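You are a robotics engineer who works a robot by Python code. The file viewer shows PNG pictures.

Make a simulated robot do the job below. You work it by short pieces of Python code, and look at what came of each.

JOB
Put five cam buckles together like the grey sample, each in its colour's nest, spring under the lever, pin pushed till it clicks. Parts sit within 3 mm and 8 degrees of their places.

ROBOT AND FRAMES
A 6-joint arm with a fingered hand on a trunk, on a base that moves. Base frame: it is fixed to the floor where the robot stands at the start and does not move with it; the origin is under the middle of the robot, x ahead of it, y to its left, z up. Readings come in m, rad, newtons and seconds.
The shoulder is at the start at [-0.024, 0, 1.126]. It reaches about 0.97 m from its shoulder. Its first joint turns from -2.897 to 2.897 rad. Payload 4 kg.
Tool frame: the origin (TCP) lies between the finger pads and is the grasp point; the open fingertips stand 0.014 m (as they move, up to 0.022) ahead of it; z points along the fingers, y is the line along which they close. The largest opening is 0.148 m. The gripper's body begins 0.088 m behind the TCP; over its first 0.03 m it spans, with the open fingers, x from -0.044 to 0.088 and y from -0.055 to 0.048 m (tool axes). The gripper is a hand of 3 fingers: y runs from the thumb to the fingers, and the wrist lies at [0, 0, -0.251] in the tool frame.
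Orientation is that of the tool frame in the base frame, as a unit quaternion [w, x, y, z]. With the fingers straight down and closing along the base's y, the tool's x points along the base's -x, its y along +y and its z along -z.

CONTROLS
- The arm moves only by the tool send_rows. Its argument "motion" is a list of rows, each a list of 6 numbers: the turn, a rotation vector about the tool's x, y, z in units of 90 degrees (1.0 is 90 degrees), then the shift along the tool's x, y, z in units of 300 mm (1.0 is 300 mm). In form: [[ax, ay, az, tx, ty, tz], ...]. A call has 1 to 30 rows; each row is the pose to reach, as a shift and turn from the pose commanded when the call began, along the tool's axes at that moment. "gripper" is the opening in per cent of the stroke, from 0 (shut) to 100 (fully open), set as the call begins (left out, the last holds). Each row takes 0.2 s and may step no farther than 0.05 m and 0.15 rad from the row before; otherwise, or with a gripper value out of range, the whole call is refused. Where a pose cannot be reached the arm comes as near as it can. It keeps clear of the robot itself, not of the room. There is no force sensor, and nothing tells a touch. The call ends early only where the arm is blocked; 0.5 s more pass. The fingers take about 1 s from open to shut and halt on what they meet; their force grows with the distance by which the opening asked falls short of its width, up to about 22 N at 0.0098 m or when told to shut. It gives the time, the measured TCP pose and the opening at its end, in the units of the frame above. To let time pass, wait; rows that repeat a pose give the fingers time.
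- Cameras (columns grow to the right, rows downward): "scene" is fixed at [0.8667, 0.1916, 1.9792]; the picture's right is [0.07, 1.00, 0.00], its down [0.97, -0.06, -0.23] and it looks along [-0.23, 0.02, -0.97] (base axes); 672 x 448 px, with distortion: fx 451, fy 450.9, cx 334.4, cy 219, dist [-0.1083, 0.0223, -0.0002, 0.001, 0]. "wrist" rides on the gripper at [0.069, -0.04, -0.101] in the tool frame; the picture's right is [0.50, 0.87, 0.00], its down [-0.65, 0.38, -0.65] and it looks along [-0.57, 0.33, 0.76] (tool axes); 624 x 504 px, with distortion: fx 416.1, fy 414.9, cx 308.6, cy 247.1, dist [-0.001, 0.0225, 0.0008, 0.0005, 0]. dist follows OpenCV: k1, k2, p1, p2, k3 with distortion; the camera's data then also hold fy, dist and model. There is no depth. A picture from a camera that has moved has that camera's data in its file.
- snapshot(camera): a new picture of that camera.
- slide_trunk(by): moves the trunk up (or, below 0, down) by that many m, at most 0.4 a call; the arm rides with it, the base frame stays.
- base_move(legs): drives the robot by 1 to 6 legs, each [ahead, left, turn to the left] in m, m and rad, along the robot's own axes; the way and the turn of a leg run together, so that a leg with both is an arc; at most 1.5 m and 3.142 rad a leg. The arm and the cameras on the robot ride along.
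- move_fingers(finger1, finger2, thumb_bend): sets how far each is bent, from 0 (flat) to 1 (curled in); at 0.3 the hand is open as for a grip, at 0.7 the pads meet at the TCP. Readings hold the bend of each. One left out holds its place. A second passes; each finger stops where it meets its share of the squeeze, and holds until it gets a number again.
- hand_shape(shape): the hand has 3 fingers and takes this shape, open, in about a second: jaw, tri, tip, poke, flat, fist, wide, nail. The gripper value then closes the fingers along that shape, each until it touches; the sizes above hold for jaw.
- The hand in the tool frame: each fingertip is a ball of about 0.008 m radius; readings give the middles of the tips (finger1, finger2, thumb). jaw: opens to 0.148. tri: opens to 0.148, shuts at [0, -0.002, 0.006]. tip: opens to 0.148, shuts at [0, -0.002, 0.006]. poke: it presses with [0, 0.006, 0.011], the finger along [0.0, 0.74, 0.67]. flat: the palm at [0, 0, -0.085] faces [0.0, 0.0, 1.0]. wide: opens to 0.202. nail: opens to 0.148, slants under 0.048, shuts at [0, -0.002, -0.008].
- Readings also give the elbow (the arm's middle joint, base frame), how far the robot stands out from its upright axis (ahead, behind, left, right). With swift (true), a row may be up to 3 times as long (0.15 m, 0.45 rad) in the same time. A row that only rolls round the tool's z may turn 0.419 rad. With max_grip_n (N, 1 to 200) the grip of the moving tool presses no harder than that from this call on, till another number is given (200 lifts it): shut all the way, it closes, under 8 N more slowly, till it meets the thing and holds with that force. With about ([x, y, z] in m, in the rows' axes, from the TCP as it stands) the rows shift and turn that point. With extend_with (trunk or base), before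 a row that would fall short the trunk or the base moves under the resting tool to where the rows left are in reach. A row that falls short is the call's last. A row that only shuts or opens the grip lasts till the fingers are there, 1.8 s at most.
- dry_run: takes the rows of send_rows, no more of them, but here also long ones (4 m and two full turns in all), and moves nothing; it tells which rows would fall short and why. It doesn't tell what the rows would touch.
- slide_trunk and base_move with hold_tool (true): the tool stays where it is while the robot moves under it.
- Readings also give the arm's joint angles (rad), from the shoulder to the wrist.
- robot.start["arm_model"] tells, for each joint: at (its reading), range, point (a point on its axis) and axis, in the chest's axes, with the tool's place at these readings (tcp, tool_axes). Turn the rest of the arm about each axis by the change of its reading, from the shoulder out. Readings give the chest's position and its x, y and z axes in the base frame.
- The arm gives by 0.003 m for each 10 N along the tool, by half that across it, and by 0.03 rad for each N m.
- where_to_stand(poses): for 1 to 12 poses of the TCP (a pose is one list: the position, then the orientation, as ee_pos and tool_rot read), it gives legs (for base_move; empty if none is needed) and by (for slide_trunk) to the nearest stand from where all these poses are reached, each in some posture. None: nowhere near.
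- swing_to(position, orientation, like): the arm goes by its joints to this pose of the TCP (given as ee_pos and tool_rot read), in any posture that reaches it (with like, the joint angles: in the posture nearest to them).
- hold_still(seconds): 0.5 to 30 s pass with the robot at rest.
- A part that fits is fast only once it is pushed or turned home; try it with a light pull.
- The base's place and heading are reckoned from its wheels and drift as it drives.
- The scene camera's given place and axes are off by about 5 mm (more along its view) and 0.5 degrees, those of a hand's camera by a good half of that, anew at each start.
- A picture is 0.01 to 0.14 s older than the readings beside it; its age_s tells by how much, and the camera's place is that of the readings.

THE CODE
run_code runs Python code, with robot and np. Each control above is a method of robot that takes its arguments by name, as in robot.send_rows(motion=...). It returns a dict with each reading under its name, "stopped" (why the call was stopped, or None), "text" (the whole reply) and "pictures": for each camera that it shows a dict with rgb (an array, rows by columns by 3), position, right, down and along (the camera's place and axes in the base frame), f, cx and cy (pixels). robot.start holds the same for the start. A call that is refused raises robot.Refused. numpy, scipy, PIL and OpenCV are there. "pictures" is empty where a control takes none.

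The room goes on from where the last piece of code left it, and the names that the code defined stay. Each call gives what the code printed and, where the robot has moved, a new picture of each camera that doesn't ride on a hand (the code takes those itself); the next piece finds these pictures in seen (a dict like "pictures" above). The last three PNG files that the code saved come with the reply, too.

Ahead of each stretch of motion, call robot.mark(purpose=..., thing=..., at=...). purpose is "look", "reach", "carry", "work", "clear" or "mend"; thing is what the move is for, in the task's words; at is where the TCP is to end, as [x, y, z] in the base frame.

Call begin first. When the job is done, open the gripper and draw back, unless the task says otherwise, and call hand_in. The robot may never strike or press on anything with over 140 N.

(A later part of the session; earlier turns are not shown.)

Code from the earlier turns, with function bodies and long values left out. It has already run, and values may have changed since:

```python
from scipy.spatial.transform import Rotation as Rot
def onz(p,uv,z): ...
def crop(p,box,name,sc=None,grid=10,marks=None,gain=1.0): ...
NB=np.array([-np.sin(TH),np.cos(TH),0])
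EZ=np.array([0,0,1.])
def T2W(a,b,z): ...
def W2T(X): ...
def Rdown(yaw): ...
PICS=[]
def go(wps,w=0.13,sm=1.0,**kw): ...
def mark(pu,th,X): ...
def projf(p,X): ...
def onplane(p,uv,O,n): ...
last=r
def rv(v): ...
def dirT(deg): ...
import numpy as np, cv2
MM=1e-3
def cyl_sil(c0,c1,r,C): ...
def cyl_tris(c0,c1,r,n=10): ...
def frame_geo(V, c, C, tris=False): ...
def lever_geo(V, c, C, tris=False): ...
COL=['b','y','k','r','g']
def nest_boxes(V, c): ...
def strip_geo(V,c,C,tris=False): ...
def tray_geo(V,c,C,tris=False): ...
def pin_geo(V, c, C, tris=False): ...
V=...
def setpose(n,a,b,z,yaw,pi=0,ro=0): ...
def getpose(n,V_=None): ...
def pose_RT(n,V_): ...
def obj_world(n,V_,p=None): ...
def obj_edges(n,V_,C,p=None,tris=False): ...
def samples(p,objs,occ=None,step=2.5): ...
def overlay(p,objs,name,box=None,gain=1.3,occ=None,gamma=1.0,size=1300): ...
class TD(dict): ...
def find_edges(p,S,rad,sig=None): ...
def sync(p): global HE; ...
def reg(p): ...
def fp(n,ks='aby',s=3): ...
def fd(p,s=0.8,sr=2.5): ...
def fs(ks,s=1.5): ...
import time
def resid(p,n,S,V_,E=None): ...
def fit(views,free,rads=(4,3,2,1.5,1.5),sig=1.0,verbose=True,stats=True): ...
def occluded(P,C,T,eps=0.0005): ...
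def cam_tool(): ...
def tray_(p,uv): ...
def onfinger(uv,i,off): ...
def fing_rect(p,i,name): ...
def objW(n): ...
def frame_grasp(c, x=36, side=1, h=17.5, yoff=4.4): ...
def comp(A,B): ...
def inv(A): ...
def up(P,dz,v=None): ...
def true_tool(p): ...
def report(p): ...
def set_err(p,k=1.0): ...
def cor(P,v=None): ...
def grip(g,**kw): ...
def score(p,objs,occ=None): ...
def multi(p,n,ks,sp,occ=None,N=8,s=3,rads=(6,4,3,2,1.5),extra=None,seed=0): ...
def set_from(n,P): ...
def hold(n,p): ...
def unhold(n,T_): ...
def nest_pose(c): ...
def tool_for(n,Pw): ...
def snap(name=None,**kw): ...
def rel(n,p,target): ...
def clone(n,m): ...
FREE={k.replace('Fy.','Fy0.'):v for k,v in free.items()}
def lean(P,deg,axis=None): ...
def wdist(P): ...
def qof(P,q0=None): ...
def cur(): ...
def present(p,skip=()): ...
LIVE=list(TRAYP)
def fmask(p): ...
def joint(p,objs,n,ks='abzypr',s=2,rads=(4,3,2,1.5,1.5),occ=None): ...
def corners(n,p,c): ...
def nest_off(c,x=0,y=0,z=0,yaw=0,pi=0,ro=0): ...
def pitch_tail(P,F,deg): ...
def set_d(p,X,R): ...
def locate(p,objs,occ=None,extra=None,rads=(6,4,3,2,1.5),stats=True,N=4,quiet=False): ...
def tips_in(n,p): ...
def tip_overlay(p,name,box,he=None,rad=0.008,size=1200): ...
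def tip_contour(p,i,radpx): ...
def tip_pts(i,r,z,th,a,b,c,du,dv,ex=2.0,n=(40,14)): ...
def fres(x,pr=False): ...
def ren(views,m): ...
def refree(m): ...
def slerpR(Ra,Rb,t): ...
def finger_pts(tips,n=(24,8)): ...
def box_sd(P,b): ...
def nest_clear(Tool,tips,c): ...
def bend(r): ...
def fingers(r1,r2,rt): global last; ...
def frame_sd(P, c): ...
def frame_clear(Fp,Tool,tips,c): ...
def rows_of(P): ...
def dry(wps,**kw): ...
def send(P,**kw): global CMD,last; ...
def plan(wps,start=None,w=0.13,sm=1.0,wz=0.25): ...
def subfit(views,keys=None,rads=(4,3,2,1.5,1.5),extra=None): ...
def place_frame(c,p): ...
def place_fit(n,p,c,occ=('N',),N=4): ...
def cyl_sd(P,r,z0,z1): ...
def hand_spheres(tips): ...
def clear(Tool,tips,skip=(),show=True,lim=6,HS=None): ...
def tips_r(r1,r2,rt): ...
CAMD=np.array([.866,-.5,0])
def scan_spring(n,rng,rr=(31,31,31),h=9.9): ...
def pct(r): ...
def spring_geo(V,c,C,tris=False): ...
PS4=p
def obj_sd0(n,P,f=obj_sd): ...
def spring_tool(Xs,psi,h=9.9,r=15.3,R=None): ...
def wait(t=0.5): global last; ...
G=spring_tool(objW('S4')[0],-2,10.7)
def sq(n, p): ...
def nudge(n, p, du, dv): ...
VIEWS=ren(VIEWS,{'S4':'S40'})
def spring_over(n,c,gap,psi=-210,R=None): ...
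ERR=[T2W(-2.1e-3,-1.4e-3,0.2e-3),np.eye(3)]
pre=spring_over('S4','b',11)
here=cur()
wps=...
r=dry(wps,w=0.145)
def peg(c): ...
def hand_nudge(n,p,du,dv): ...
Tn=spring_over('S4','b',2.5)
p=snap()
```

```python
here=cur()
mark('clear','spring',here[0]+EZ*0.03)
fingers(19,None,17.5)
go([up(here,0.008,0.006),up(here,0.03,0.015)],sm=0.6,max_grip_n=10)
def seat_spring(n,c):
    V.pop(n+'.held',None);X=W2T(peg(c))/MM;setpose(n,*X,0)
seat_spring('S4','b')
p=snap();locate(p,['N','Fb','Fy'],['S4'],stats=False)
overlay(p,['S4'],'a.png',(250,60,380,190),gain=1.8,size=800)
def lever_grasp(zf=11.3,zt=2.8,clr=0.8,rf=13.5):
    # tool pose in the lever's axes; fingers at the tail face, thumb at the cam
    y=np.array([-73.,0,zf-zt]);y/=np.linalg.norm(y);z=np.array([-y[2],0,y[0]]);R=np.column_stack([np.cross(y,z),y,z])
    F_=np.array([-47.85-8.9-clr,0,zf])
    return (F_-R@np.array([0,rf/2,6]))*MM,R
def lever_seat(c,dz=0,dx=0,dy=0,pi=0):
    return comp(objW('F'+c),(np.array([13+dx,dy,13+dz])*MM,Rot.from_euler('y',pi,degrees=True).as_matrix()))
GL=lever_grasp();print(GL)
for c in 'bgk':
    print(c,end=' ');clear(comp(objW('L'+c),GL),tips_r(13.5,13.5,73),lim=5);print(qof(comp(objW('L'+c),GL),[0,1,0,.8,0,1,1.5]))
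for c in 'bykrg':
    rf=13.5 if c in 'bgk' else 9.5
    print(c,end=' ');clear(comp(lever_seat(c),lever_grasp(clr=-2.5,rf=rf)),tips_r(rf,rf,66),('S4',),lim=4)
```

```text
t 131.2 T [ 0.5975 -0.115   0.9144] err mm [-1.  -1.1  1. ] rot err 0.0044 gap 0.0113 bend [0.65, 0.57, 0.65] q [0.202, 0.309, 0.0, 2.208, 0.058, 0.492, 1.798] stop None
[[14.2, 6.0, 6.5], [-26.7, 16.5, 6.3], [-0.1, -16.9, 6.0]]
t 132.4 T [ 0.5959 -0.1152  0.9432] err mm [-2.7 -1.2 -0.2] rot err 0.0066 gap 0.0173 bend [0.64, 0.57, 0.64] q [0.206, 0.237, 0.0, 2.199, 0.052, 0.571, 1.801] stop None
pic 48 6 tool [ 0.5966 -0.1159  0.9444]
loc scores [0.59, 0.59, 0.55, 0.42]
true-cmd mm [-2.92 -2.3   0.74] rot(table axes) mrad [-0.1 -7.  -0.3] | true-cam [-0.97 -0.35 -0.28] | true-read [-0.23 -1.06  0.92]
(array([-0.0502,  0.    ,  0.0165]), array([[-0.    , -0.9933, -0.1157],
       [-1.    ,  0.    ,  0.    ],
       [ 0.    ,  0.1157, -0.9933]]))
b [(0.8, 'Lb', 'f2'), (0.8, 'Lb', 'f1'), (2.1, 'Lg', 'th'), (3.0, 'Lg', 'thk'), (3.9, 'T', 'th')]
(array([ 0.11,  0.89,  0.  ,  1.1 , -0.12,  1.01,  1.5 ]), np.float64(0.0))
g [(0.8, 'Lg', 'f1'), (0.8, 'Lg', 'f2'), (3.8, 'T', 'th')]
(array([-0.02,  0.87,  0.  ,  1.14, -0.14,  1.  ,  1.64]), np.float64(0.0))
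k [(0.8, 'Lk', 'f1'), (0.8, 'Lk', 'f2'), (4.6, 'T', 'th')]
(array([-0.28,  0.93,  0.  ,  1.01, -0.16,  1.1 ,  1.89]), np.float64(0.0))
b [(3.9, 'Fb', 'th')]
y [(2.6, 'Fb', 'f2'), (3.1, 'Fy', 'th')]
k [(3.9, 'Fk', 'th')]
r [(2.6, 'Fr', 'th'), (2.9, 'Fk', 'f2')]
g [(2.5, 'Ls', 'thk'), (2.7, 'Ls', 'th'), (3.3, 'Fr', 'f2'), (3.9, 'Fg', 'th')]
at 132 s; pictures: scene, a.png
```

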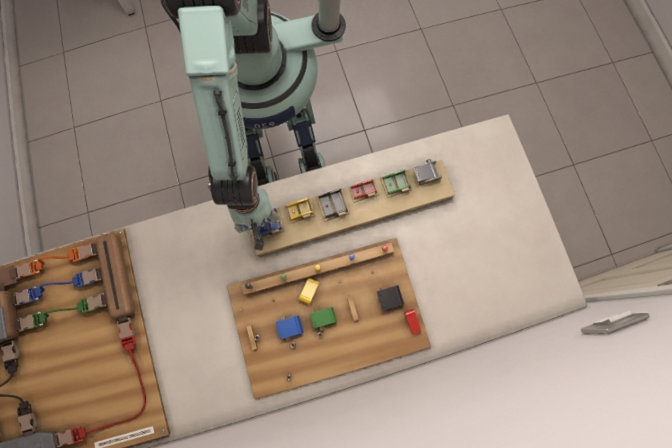

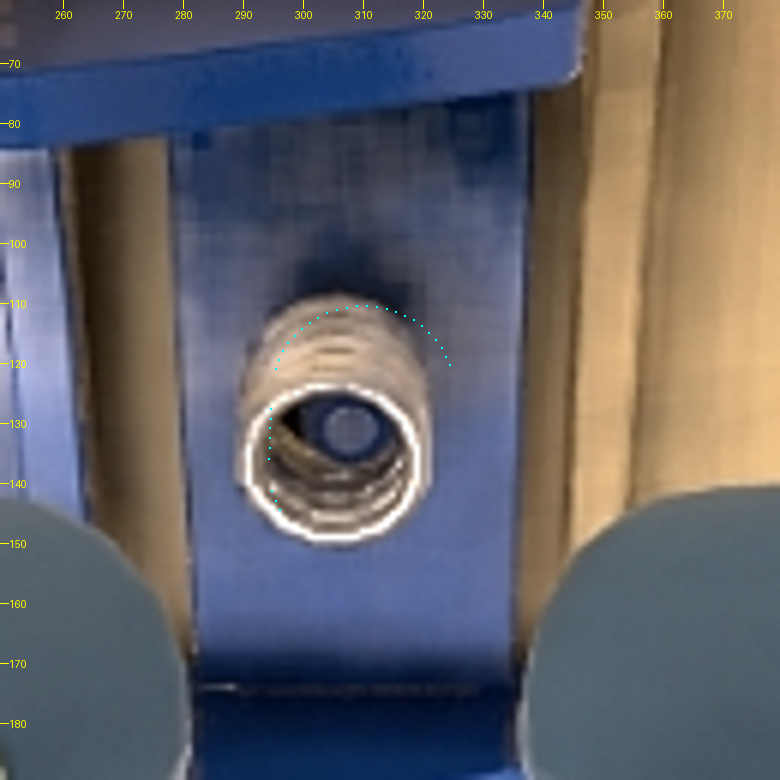

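```python
V['S4.b']+=1.2
G=comp(objW('Lb'),GL)
mark('reach','blue lever',G[0])
fingers(13.5,13.5,72.5)
ERR=[T2W(-1.3e-3,-1.9e-3,0.6e-3),np.eye(3)]
go([(T2W(0.66,-0.13,0.97),G[1]),(T2W(0.80,-0.145,0.97),G[1]),cor((G[0]+T2W(-0.01,0,0.05),G[1])),cor(up(G,0.024),0.025)])
p=snap('a.png');print(last['fingertips'])
locate(p,LIVE+['T'],stats=True)
```

```text
t 133.7 T [ 0.5959 -0.1151  0.9428] err mm [-2.7 -1.1 -0.6] rot err 0.0044 gap 0.0466 bend [0.67, 0.64, 0.51] q [0.206, 0.239, 0.0, 2.199, 0.052, 0.571, 1.801] stop None
[[11.9, 7.3, 5.8], [-16.5, 8.8, 7.6], [-1.0, -52.7, 9.0]]
t 136.8 T [ 0.8619 -0.1479  0.9172] err mm [-1.7 -0.7 -0.2] rot err 0.0054 gap 0.0702 bend [0.67, 0.67, 0.35] q [0.106, 0.853, 0.0, 1.096, -0.122, 1.051, 1.497] stop None
pic 49 6 tool [ 0.8607 -0.1499  0.9194]
[[0.0119, 0.0073, 0.0058], [-0.0118, 0.0068, 0.0059], [0.0001, -0.0776, 0.006]]
49:Fb n11 in0.36 r0.82; 49:Lg n10 in0.00 r1.29; 49:Lb n228 in0.84 r0.32; 49:Ly n36 in0.78 r0.30; 49:S2 n19 in0.53 r0.58; 49:Pk n80 in0.95 r0.19; 49:Pg n53 in0.87 r0.28; 49:T n256 in0.85 r0.27;
d49 0=1.00(0.04) 1=0.58(0.04) 2=-0.84(0.08) 3=1.06(0.80) 4=-2.65(0.74) 5=1.06(0.42)
loc scores [0.72, 0.72, 0.72, 0.58]
true-cmd mm [-1.88 -2.36  1.08] rot(table axes) mrad [-4.4  2.9 -0.9] | true-cam [ 1.11  0.33 -0.84] | true-read [-0.15 -1.66  1.33]
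at 137 s; pictures: scene, a.png
```

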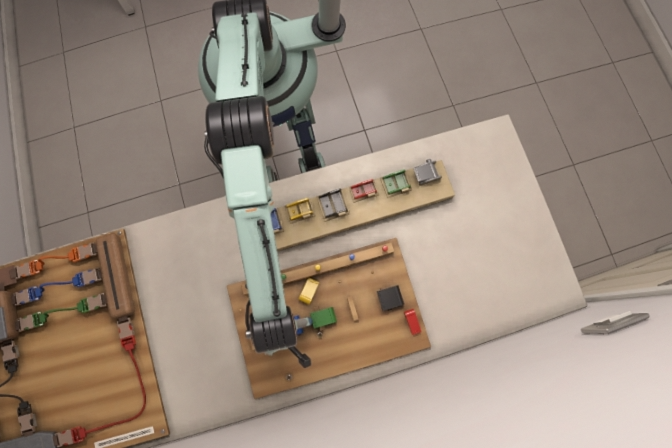

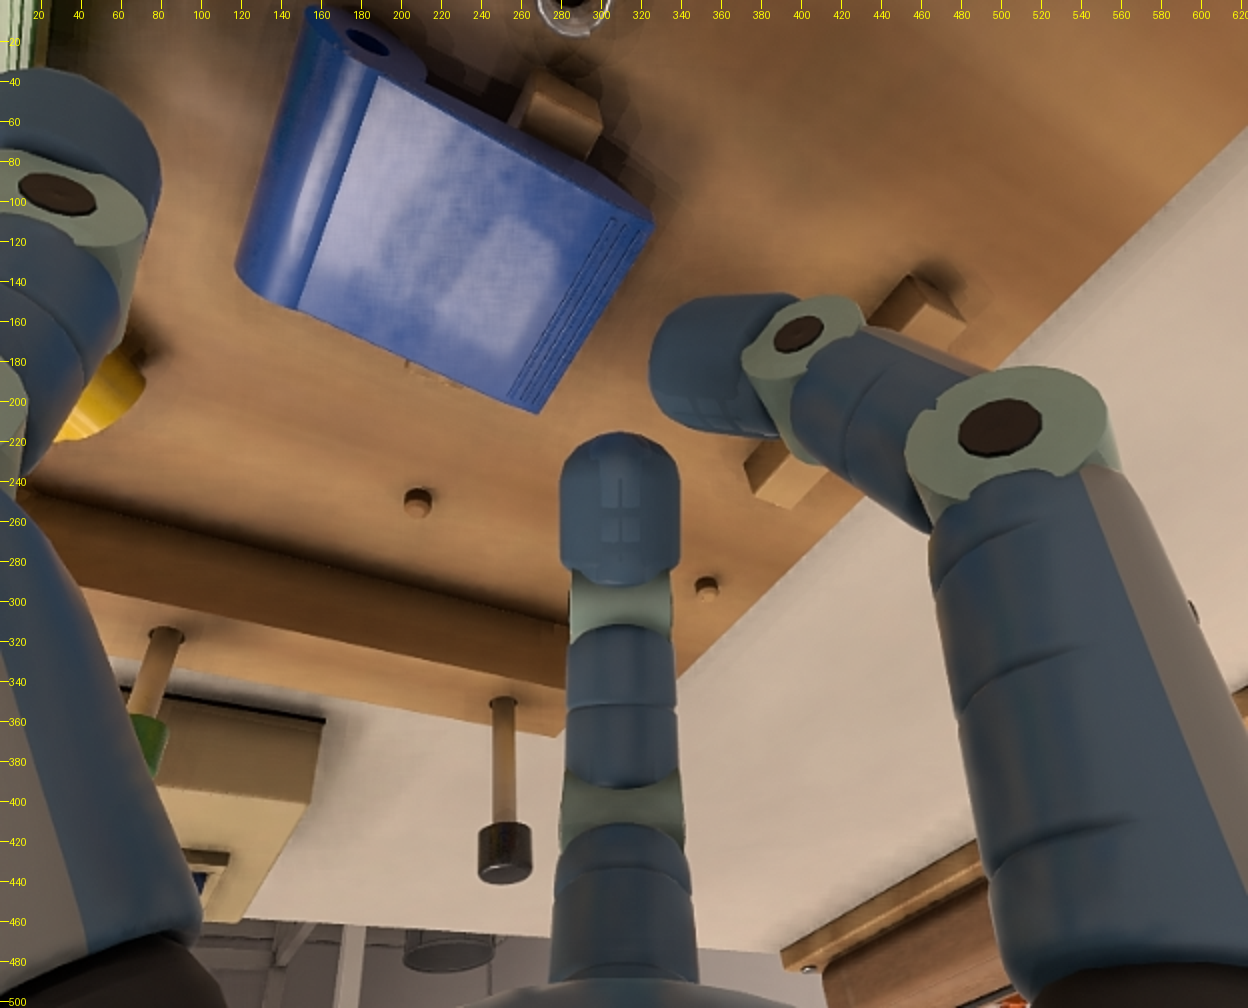

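```python
fit([(p,['Lb'],['T'])],fp('Lb','abyp',1),rads=(2,1.5,1.5))
fingers(None,None,68)
G=comp(objW('Lb'),GL);clear(G,last['fingertips'],lim=5)
```

```text
49:Lb n230 in0.85 r0.29;
Lb a=863.08(0.05) b=-99.02(0.04) y=89.23(0.13) p=-0.09(0.37)
t 137.7 T [ 0.862  -0.148   0.9171] err mm [-1.6 -0.7 -0.3] rot err 0.0054 gap 0.0655 bend [0.67, 0.67, 0.38] q [0.106, 0.853, 0.0, 1.098, -0.122, 1.049, 1.497] stop None
[[11.9, 7.3, 5.8], [-11.8, 6.8, 5.9], [0.3, -71.4, 6.3]]
[(0.8, 'Lb', 'f2'), (1.3, 'Lb', 'f1'), (3.5, 'Lg', 'th'), (3.5, 'Lb', 'th'), (3.8, 'T', 'th'), (4.2, 'Lg', 'thk')]
at 138 s; pictures: scene
```

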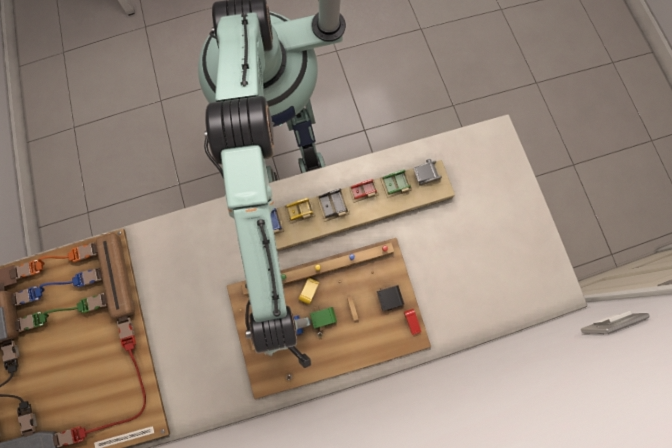

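```python
set_err(p);ERR[1]=rv(Rot.from_matrix(ERR[1]).as_rotvec()*0.5)
go([cor((G[0]+EZ*0.008-NB*0.0008,G[1]),0.012),cor(G,0.005)],sm=0.6,max_grip_n=8)
fingers(None,None,54)
p=snap();locate(p,[n for n in LIVE if n!='Lb']+['T'],['Lb'],stats=False)
clone('Lb','Lb0');VIEWS=ren(VIEWS,{'Lb':'Lb0'});refree({'Lb':'Lb0'})
V['Lb.b']-=4
multi(p,'Lb','aby',[1,1.5,1.5],['T'],N=10,s=8,rads=(8,6,4,3,2))
multi(p,'Lb','abzypr',.5,['T'],N=6,s=1.5,rads=(4,3,2,1.5));print(tips_in('Lb',p))
overlay(p,['Lb'],'a.png',(60,30,420,300),gain=1.6,size=1100)
```

```text
t 139.1 T [ 0.8638 -0.1488  0.8938] err mm [-0.5 -2.   0.9] rot err 0.0032 gap 0.066 bend [0.67, 0.67, 0.38] q [0.108, 0.89, 0.0, 1.1, -0.113, 1.007, 1.496] stop None
t 140.4 T [ 0.8639 -0.1485  0.8936] err mm [-0.3 -1.7  0.7] rot err 0.0032 gap 0.0549 bend [0.66, 0.66, 0.43] q [0.108, 0.89, 0.0, 1.1, -0.115, 1.007, 1.496] stop None
[[12.1, 9.1, 6.7], [-12.9, 9.5, 5.2], [-0.2, -60.3, 5.7]]
pic 50 6 tool [ 0.8637 -0.1488  0.8925]
loc scores [0.77, 0.77, 0.77, 0.75]
true-cmd mm [-1.41 -2.4   0.22] rot(table axes) mrad [ 0.5 -1.9 -3.3] | true-cam [-0.85 -0.47  0.59] | true-read [-1.08 -0.71 -0.47]
Lb scores [np.float64(0.52), np.float64(0.52), np.float64(0.52), np.float64(0.51), np.float64(0.51), np.float64(0.45), np.float64(0.44), np.float64(0.31), np.float64(0.2), np.float64(0.13)] -> [ 862.5  -104.67    8.2    89.02   -0.09    0.  ]
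Lb scores [np.float64(0.68), np.float64(0.68), np.float64(0.68), np.float64(0.68), np.float64(0.67), np.float64(0.67)] -> [ 862.95 -104.66    9.28   89.08   -0.25    0.04]
[[-54.3 -12.7   9.1]
 [-54.5  12.3  10.5]
 [ 14.7  -0.5   2. ]]
at 140 s; pictures: scene, a.png
```

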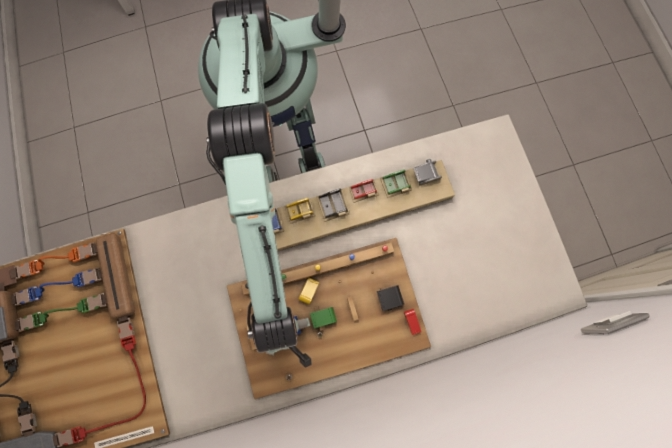

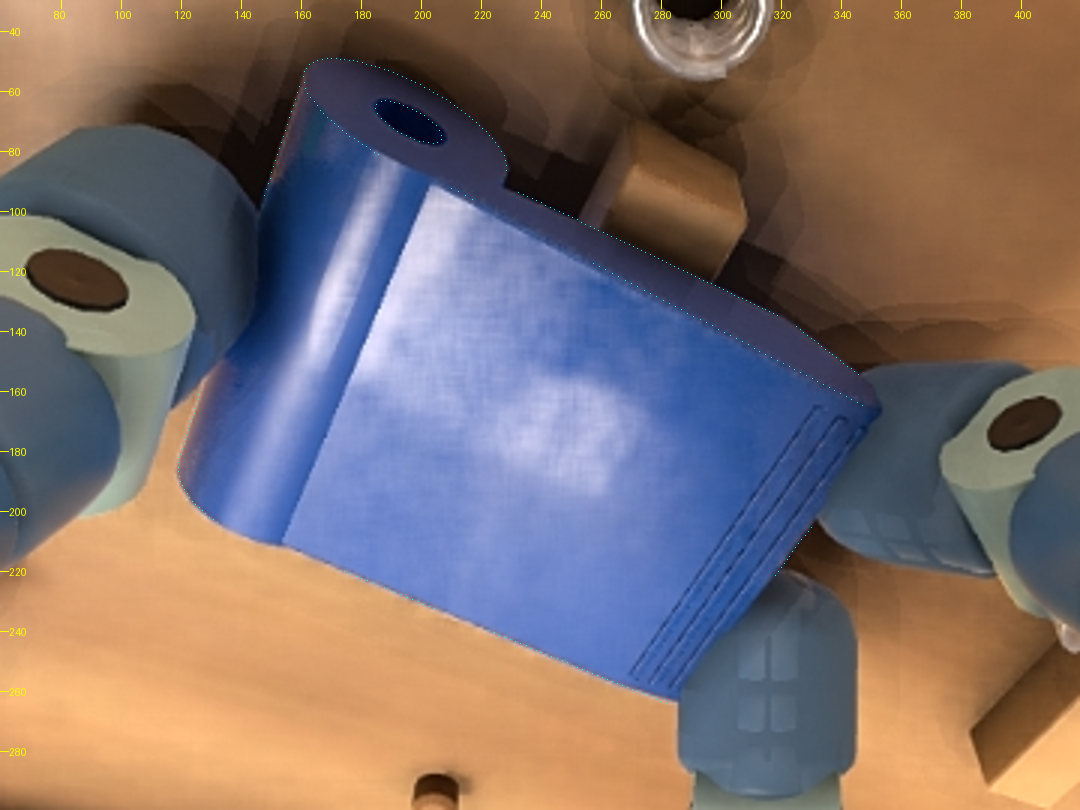

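```python
clone('Lb','Lb1');VIEWS.append((PICS[49],['Lb0','T','Pk','Pg','Ly']));VIEWS.append((p,['Lb1','T','Pk','Pg']));FREE.update(fp('Lb1','abzyp'))
for q in (PICS[27],PICS[35],PICS[40]): pass
VIEWS.append((PICS[40],['Lg','Lb0','Lk','Ly','T']));VIEWS.append((PICS[27],['Lg','Lb0','Lk','T','Fg0','Fr0']))
for v in VIEWS: FREE.update(fd(v[0],0.9,2.0))
for k in list(FREE):
    if k[0]=='S' or k in('sr','sh'): FREE.pop(k)
VIEWS=[(v[0],[n for n in v[1] if n[0]!='S'])+tuple(v[2:]) for v in VIEWS]
for n in ('Lb0','Lb1','Lg','Lk','Ly','Lr'): FREE[n+'.z']=(9.0,0.1)
FREE['he.2']=(-0.7,0.3)
t0=time.time();sd=fit(VIEWS,FREE,rads=(2.5,2,1.5,1.5),verbose=False);print(time.time()-t0)
print({k:round(V[k],2) for k in V if k[:2] in('he','N.','T.','Lb') and not k.endswith('on') or k[0]=='l' or k in ('fpx','fpr','fhr','fhr2','fhz','fhx','frz','pr','phr','phh','wb','bH')})
print(' '.join('%s %s'%(n,getpose(n).round(2)) for n in ('Fb','Fy','Fk','Fr','Fg','Lg','Lk','Ly','Lr')))
```

```text
34.185628175735474
{'fhx': 42.07, 'fhz': 12.95, 'fhr': 3.11, 'fhr2': 3.36, 'frz': 7.82, 'fpx': 13.0, 'fpr': 3.07, 'wb': 52.07, 'lgap': 1.25, 'lR': 8.99, 'lL': 47.48, 'lt1': 14.43, 'lt0': 9.44, 'lt2': 8.22, 'lu': 3.43, 'lk': 38.03, 'lbr': 3.04, 'lbw': 31.29, 'lb0': -24.6, 'lb1': -7.7, 'bH': 11.2, 'phr': 6.47, 'phh': 10.39, 'pr': 2.94, 'N.a': 573.26, 'N.b': -148.85, 'N.z': 891.52, 'N.y': 90.33, 'N.p': 0.0, 'N.r': 0.0, 'T.a': 719.96, 'T.b': -242.41, 'T.z': 869.36, 'T.y': 89.27, 'T.p': 0.0, 'T.r': 0.0, 'Lb.a': 862.95, 'Lb.b': -104.66, 'Lb.z': 9.28, 'Lb.y': 89.08, 'Lb.p': -0.25, 'Lb.r': 0.04, 'he.0': -2.41, 'he.1': 0.57, 'he.2': -0.62, 'he.3': 5.88, 'he.4': -2.6, 'he.5': -4.21, 'Lb0.a': 862.97, 'Lb0.b': -99.28, 'Lb0.z': 8.8, 'Lb0.y': 89.15, 'Lb0.p': -0.94, 'Lb0.r': 0.0, 'Lb1.a': 862.81, 'Lb1.b': -105.07, 'Lb1.z':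 9.04, 'Lb1.y': 89.14, 'Lb1.p': -0.11, 'Lb1.r': 0.04}
Fb [ 603.53 -100.81  891.37   90.15   -0.02    0.03] Fy [595.25 -15.71 891.29  90.49  -0.13  -0.11] Fk [604.82  68.58 890.96  91.27   0.41   1.17] Fr [592.32 151.86 892.04  90.59   1.22   0.35] Fg [597.96 237.09 891.06  90.32   0.38   0.55] Lg [863.94 -14.95   8.77  89.4   -0.42   0.  ] Lk [865.99 153.19   8.93  89.39  -0.91   0.  ] Ly [808.61 -63.84   8.92 -40.21 -17.56   0.  ] Lr [915.82 167.52   9.02 182.53 -18.91   0.  ]
at 140 s; pictures: none, as the robot has not moved
```

```python
def peg(c): return comp(objW('F'+c),(np.array([13-29,0,3.2])*MM,np.eye(3)))[0]
for c in COL: V['F%s.p'%c]=0.;V['F%s.r'%c]=0.;V['F%s.z'%c]=V['N.z']
clone('Lb1','Lb');hold('Lb',p);print(getpose('Lb'))
ERR=[T2W(-2.2e-3,-1.6e-3,0.3e-3),np.eye(3)]
Tn=tool_for('Lb',lever_seat('b'));pre=tool_for('Lb',lever_seat('b',22))
here=cur()
wps=[up(here,0.02,0.015),(here[0]+T2W(-0.02,0,0.07),here[1],0.03),(T2W(0.70,-0.14,0.975),pre[1]),cor((pre[0]+T2W(0.01,0,0.025),pre[1]),0.03),cor(pre,0.012)]
r=dry(wps)
if 'every row' in r['text']:
    mark('carry','blue lever',Tn[0])
    go(wps)
    p=snap();print(last['fingertips'])
    for sd_ in (0,1): multi(p,'Lb','abzypr',[.5,.8,.8,1,1.5,1.5],None,N=8,s=3,rads=(7,5,3,2,1.5),seed=sd_)
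    locate(p,['N','Fb','Fy'],['Lb'],extra=None)
    rel('Lb',p,lever_seat('b'))
    overlay(p,['Lb','Fb'],'a.png',(60,0,420,300),gain=1.6,size=1400)
```

```text
[  -0.9349  -45.737     9.6358  -90.0841    6.5024 -179.804 ]
14 every row is in reach
t 143.7 T [ 0.6056 -0.1306  0.9392] err mm [-1.   0.  -1.8] rot err 0.0017 gap 0.0545 bend [0.66, 0.66, 0.43] q [0.169, 0.257, 0.0, 2.182, -0.166, 0.552, 1.497] stop None
pic 51 6 tool [ 0.6041 -0.1331  0.9411]
[[0.0103, 0.0095, 0.0068], [-0.0129, 0.0095, 0.0052], [-0.0002, -0.0603, 0.0057]]
Lb scores [np.float64(0.85), np.float64(0.84), np.float64(0.84), np.float64(0.84), np.float64(0.84), np.float64(0.84), np.float64(0.84), np.float64(0.42)] -> [  -1.04  -45.84    9.79  -89.82    6.4  -178.11]
Lb scores [np.float64(0.85), np.float64(0.85), np.float64(0.84), np.float64(0.84), np.float64(0.84), np.float64(0.61), np.float64(0.59), np.float64(0.51)] -> [  -1.05  -45.83    9.81  -89.81    6.39 -178.04]
51:N n439 in0.78 r0.32; 51:Fb n130 in0.58 r0.47; 51:Fy n56 in0.89 r0.27;
d51 0=0.55(0.07) 1=1.25(0.09) 2=0.93(0.12) 3=0.35(1.44) 4=0.84(1.45) 5=0.80(0.87)
loc scores [0.64, 0.64, 0.63, 0.49]
true-cmd mm [-1.66 -1.49  1.01] rot(table axes) mrad [ 1.6 -3.6  0.3] | true-cam [0.83 1.09 0.93] | true-read [-0.68 -1.5   2.79]
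Lb vs place: xyz mm [ 0.21 -0.47 22.6 ] yaw,pitch,roll [-0.25  0.02  1.53]
at 144 s; pictures: scene, a.png
```

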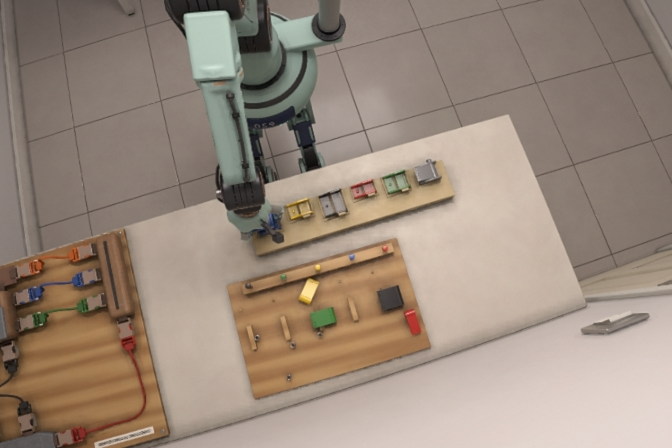

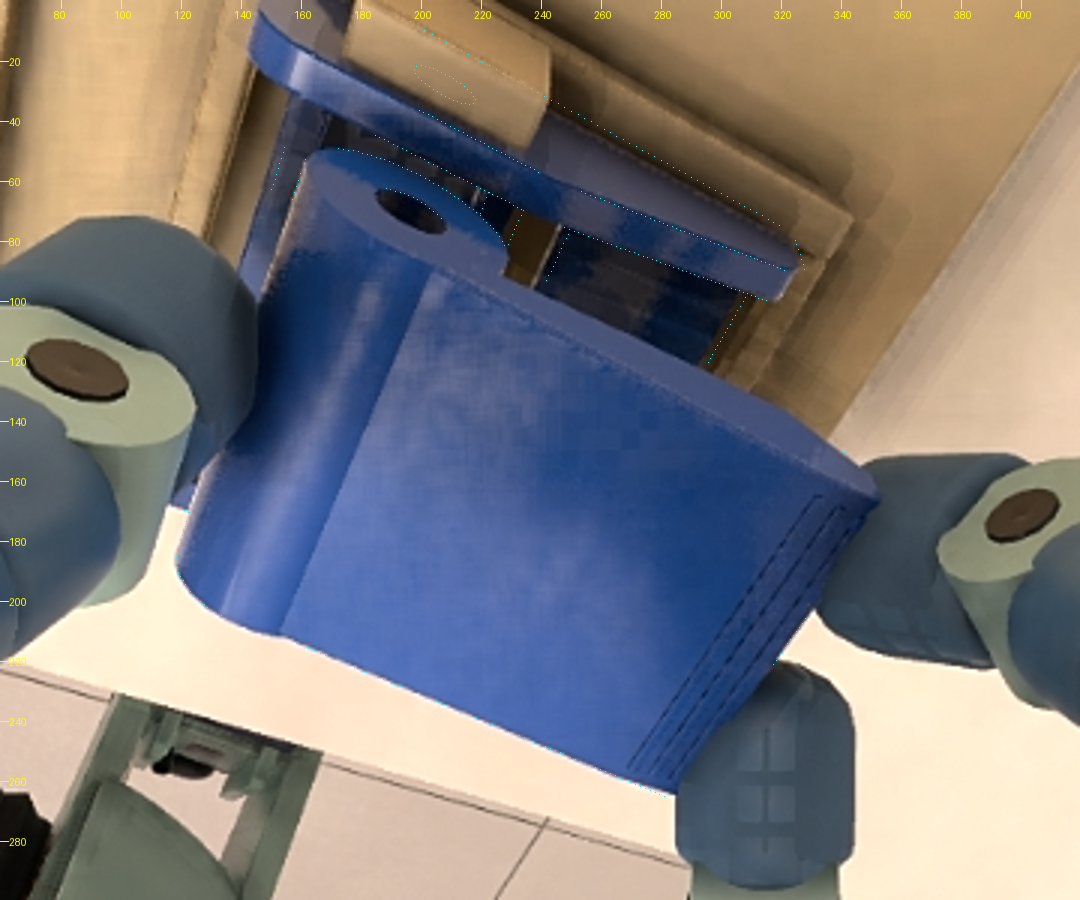

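```python
import inspect
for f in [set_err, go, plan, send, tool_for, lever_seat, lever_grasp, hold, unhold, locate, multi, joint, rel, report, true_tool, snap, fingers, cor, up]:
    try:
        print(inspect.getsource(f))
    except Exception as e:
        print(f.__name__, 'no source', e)
```

```text
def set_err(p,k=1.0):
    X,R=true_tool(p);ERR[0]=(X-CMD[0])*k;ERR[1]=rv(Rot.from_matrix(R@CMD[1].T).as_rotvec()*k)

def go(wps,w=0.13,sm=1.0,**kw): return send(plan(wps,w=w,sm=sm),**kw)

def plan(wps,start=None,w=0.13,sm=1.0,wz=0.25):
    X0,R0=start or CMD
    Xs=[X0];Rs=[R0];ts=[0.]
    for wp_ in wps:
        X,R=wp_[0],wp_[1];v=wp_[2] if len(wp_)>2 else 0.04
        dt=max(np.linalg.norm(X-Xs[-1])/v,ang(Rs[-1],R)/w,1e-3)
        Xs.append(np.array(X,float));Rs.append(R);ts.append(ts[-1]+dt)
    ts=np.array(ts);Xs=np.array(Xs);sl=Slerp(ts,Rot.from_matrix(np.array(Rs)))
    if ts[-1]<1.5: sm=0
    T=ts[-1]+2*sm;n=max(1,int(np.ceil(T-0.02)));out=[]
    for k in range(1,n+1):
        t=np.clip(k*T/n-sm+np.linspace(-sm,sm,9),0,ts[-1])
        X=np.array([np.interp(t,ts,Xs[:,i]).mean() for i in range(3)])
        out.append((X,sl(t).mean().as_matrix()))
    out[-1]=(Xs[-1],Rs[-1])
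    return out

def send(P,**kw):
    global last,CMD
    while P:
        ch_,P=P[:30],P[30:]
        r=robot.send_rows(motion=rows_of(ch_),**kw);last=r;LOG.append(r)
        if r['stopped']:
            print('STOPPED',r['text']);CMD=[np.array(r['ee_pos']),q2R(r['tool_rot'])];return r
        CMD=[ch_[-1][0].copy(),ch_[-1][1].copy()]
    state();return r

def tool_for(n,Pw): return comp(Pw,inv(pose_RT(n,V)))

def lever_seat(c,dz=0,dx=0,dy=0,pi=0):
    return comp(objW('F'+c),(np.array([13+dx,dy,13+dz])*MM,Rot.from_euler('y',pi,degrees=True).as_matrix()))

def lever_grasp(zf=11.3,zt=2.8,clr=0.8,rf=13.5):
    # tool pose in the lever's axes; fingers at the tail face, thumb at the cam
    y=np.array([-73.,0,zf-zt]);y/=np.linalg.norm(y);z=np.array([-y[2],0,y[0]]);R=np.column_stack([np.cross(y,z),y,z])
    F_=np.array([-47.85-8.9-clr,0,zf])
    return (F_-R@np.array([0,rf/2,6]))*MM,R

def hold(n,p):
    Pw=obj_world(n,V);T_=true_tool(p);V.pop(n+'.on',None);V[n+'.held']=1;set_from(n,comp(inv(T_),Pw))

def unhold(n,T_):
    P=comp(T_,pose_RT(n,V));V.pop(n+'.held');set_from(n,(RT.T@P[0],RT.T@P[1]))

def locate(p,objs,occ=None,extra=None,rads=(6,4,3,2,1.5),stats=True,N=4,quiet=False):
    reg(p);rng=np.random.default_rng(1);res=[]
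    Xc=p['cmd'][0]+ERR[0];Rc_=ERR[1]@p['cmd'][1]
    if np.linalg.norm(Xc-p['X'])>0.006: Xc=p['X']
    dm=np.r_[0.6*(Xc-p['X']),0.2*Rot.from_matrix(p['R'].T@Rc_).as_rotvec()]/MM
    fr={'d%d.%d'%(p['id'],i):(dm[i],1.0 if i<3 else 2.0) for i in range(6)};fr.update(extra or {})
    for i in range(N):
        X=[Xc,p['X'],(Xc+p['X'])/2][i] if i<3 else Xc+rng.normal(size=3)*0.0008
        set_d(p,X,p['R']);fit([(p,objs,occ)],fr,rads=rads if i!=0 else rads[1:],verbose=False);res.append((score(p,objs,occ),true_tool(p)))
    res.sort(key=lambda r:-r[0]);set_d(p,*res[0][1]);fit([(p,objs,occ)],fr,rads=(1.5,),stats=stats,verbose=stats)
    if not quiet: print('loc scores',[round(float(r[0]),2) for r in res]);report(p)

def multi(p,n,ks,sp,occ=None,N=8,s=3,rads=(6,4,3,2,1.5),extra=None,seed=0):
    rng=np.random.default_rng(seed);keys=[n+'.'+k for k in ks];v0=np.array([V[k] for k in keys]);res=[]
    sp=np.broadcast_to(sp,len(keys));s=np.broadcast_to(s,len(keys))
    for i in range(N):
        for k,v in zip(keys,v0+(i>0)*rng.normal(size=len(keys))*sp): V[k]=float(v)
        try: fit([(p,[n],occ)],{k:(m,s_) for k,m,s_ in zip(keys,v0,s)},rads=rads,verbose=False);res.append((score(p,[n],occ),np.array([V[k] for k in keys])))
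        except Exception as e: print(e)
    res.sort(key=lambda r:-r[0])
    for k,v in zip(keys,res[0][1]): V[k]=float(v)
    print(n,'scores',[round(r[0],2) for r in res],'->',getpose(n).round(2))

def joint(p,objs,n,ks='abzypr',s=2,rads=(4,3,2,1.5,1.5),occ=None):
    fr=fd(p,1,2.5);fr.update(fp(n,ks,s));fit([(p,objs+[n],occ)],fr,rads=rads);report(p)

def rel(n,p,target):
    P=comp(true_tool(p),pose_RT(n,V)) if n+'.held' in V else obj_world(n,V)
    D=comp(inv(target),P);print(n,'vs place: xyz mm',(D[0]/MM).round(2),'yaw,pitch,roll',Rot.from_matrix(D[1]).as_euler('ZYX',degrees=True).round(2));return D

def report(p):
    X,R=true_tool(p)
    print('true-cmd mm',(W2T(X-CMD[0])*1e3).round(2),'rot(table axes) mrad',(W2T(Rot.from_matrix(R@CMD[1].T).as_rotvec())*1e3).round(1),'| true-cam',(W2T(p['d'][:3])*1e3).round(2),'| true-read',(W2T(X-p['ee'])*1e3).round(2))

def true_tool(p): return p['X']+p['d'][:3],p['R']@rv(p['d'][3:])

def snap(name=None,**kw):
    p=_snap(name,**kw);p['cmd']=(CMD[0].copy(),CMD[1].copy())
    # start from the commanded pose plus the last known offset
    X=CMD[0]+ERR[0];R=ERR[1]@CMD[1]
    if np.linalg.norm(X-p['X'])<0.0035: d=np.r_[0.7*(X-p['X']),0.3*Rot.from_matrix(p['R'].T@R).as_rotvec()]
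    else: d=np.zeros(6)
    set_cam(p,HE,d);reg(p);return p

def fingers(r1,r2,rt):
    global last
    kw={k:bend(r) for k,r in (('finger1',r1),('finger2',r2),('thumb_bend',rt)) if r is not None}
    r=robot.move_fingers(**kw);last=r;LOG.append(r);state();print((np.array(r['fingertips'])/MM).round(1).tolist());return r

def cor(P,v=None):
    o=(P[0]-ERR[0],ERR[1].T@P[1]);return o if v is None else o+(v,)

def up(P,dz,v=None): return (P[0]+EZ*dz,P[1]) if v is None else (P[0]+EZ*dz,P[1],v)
at 144 s; pictures: none, as the robot has not moved
```

```python
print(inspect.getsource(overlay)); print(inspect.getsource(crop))
print(getpose('Fb'),getpose('Lb'))
overlay(p,['Fb','Lb','N','Fy','S4'],'o1')
crop(p,(0,0,624,504),'o2',2)
```

```text
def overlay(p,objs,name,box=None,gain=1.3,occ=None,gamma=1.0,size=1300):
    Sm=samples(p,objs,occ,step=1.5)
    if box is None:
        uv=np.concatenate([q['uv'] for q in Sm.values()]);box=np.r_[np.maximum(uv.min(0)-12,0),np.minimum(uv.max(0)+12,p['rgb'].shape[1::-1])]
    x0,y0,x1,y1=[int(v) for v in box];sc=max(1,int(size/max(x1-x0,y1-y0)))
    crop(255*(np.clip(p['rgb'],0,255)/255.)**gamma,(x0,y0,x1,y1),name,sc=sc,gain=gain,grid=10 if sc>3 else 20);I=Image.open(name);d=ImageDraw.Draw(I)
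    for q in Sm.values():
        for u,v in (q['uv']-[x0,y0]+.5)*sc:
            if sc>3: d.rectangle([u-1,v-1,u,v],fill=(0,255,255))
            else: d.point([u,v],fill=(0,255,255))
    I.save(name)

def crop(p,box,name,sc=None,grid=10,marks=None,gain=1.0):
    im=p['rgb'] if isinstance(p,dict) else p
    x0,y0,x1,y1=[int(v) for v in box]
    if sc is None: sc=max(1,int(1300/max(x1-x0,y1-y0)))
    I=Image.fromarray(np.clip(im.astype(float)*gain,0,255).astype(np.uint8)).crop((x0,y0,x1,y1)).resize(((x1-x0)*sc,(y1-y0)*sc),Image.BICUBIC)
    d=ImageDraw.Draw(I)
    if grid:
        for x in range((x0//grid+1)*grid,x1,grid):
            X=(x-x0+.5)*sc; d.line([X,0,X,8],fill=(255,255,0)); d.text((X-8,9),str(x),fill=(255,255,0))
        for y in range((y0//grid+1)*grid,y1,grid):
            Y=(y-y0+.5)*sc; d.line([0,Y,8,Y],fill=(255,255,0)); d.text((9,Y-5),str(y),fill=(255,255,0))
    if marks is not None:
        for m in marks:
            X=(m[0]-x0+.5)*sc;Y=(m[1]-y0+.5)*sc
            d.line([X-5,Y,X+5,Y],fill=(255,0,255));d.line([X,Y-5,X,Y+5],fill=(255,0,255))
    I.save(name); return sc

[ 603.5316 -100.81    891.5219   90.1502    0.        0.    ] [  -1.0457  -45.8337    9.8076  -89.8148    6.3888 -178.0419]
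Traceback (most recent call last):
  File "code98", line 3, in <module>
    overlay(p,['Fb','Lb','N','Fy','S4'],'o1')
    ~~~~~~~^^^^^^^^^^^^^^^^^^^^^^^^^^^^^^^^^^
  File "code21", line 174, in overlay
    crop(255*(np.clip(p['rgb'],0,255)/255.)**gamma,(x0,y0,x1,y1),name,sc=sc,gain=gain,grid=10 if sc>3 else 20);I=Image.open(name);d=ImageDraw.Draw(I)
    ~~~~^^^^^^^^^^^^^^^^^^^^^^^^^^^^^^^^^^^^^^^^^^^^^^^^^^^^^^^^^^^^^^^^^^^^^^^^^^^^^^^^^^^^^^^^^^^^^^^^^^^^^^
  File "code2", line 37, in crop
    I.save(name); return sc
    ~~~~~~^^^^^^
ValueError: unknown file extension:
at 144 s; pictures: none, as the robot has not moved
```

```python
overlay(p,['Fb','Lb','N','Fy','S4'],'o1.png')
crop(p,(0,0,624,504),'o2.png',2)
```

```text
at 144 s; pictures: o1.png, o2.png
```

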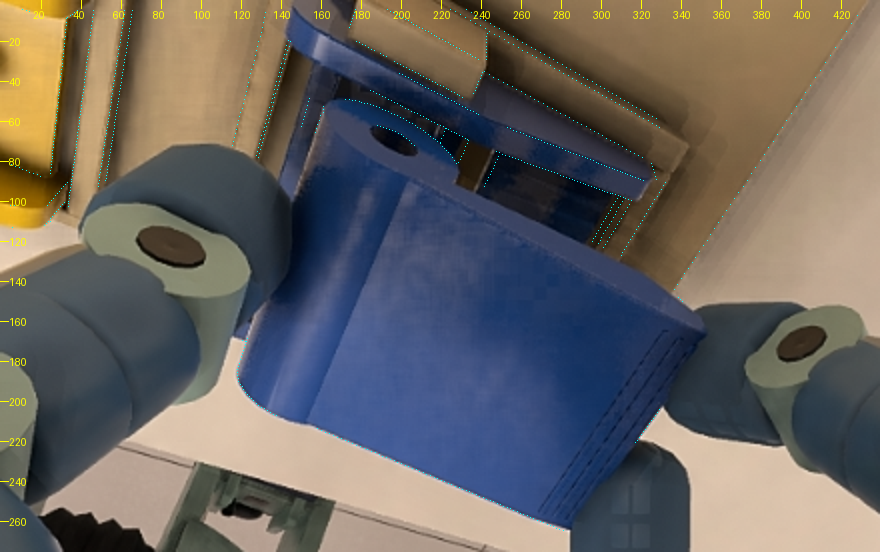

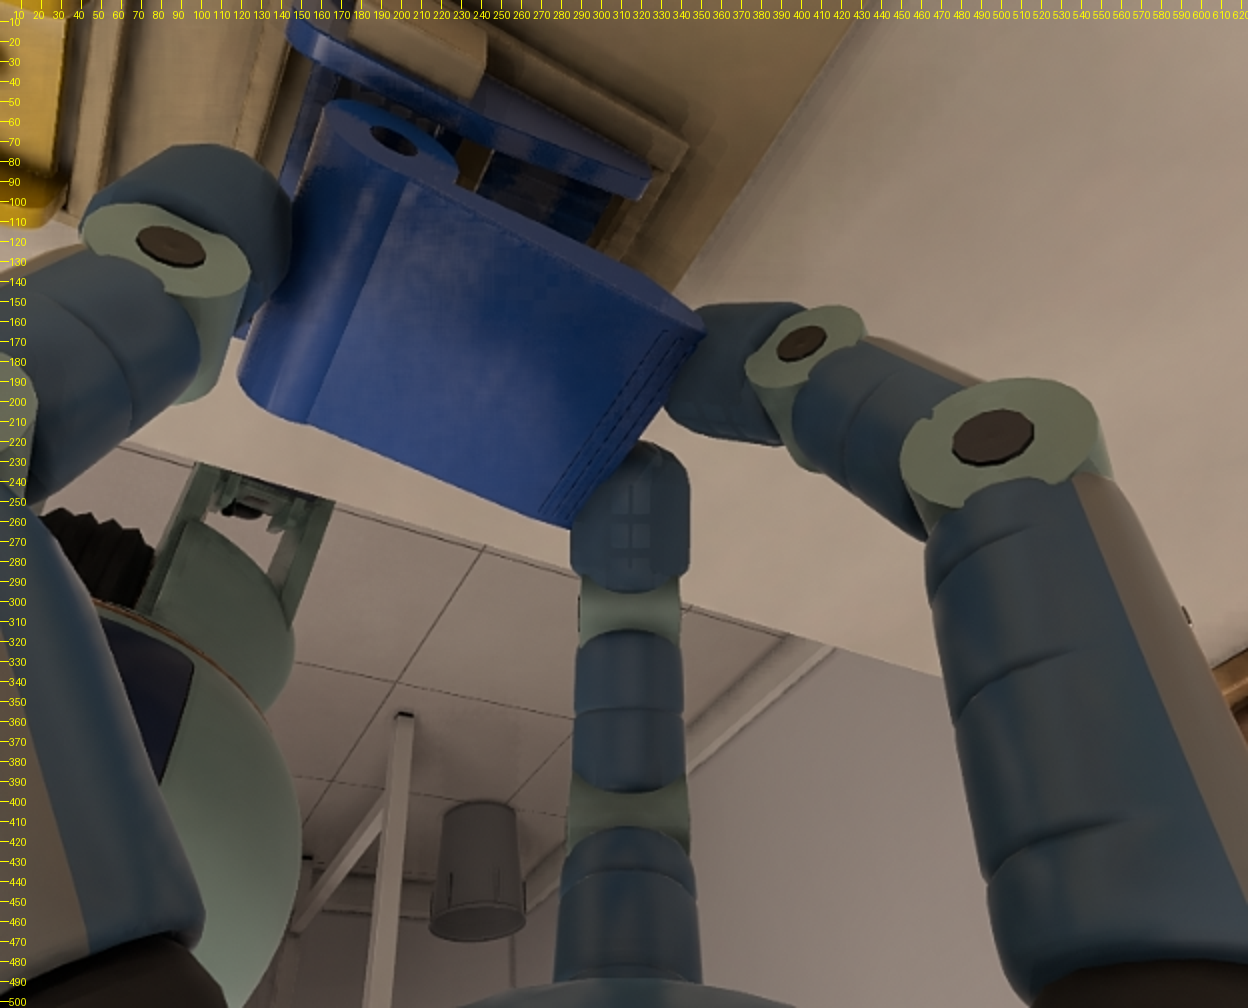

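```python
overlay(p,['Fb','Lb','N','S4'],'o1.png',box=(120,0,360,140),gamma=0.6,gain=1.1)
print(score(p,['Fb'],['Lb']), score(p,['Lb'],None))
rel('Lb',p,lever_seat('b',0));report(p)
```

```text
0.40595403876165054 0.8453857660310347
Lb vs place: xyz mm [ 0.21 -0.47 22.6 ] yaw,pitch,roll [-0.25  0.02  1.53]
true-cmd mm [-1.66 -1.49  1.01] rot(table axes) mrad [ 1.6 -3.6  0.3] | true-cam [0.83 1.09 0.93] | true-read [-0.68 -1.5   2.79]
at 144 s; pictures: o1.png
```

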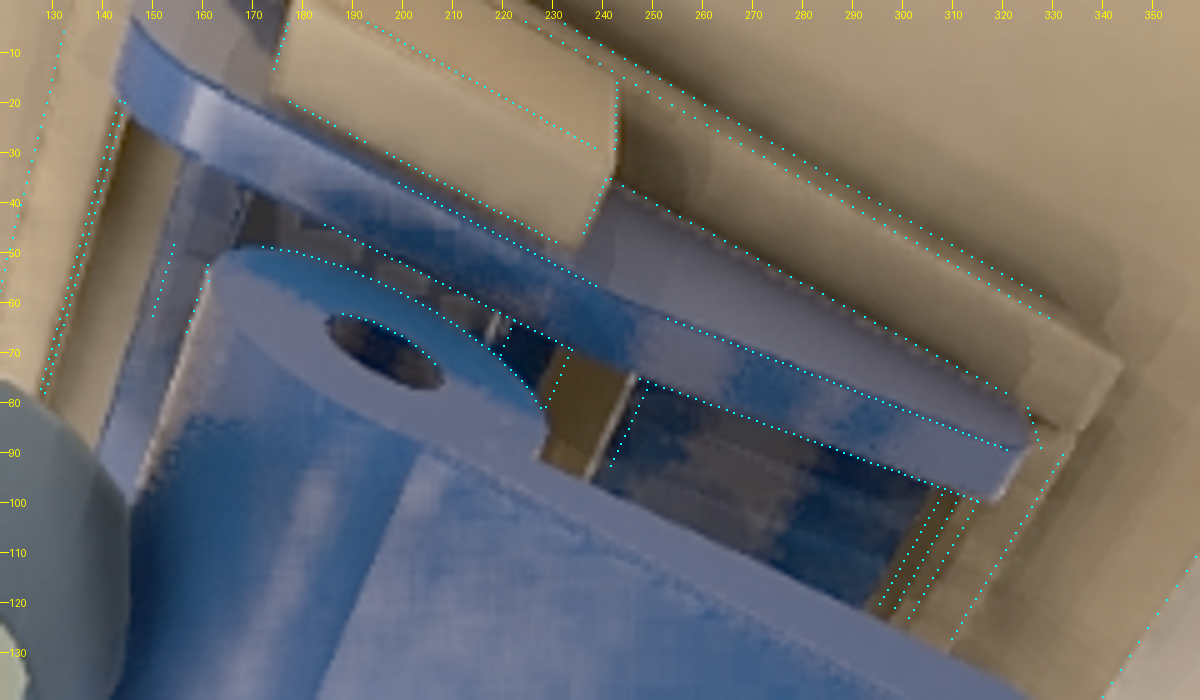

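```python
v0=getpose('Fb').copy()
multi(p,'Fb','aby',[0.6,1.0,0.5],occ=['Lb','N'],N=6,s=1.5,rads=(4,3,2,1.5))
print(nest_off('b') if True else '')
overlay(p,['Fb','Lb','N','S4'],'o1.png',box=(120,0,360,140),gamma=0.6,gain=1.1)
rel('Lb',p,lever_seat('b',0))
```

```text
Fb scores [np.float64(0.75), np.float64(0.68), np.float64(0.58), np.float64(0.58), np.float64(0.57), np.float64(0.29)] -> [603.54 -99.95 891.52  90.48   0.     0.  ]
(array([0.6097, 0.0426, 0.8915]), array([[-0.2383, -0.9712,  0.    ],
       [ 0.9712, -0.2383,  0.    ],
       [ 0.    ,  0.    ,  1.    ]]))
Lb vs place: xyz mm [-0.66 -0.53 22.6 ] yaw,pitch,roll [-0.58  0.02  1.53]
at 144 s; pictures: o1.png
```

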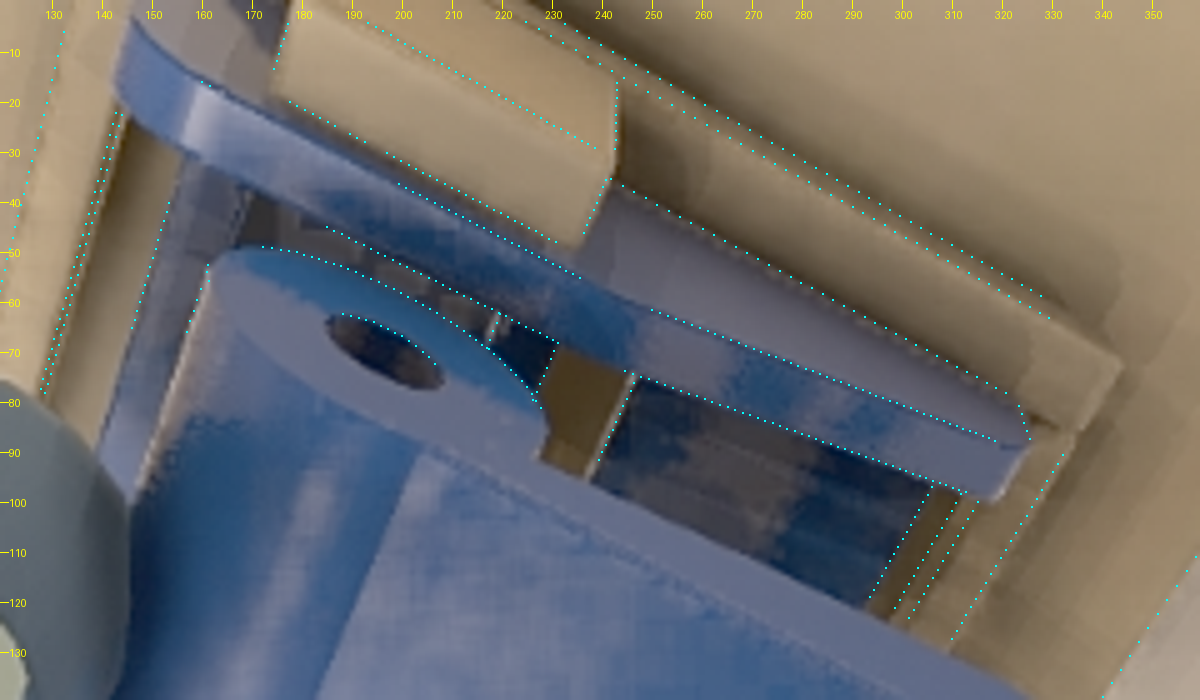

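```python
set_err(p)
G=tool_for('Lb',lever_seat('b',0.5))
tips=np.array(last['fingertips'])/MM if 'fingertips' in last else None
print(tips)
clear(G,tips)
mark('carry','blue lever',G[0])
go([cor(tool_for('Lb',lever_seat('b',21)),0.003),cor(tool_for('Lb',lever_seat('b',12)),0.003)],sm=0)
p=snap('w.png',sc=2)
locate(p,['Fb','N','Fy'],['Lb'])
multi(p,'Lb','abzypr',[.3,.3,.3,.5,.5,.5],N=3,s=2,rads=(4,3,2,1.5))
rel('Lb',p,lever_seat('b',0))
overlay(p,['Fb','Lb','N'],'o1.png',box=(90,0,400,280),gamma=0.6,gain=1.1)
```

```text
[[ 10.3   9.5   6.8]
 [-12.9   9.5   5.2]
 [ -0.2 -60.3   5.7]]
[(-10182.8, 'wall', 'f1')]
t 144.8 T [ 0.6053 -0.1328  0.9305] err mm [-0.9 -2.9  0.1] rot err 0.0015 gap 0.0545 bend [0.66, 0.66, 0.43] q [0.171, 0.269, 0.0, 2.21, -0.173, 0.483, 1.497] stop None
pic 52 6 tool [ 0.6048 -0.1322  0.9313]
52:Fb n165 in0.90 r0.38; 52:N n465 in0.88 r0.30; 52:Fy n53 in0.91 r0.25;
d52 0=-0.06(0.06) 1=0.29(0.06) 2=0.00(0.11) 3=-1.51(1.31) 4=0.80(1.36) 5=0.60(0.84)
loc scores [0.73, 0.73, 0.64, 0.63]
true-cmd mm [-1.3  -1.98  0.93] rot(table axes) mrad [ 0.  -2.6 -1.5] | true-cam [0.01 0.29 0.  ] | true-read [-0.45  0.96  0.82]
Lb scores [np.float64(0.64), np.float64(0.62), np.float64(0.59)] -> [  -0.96  -45.92    9.69  -89.31    6.89 -178.51]
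Lb vs place: xyz mm [-0.41 -0.5  11.96] yaw,pitch,roll [-0.58 -0.42 -0.47]
at 145 s; pictures: scene, w.png, o1.png
```

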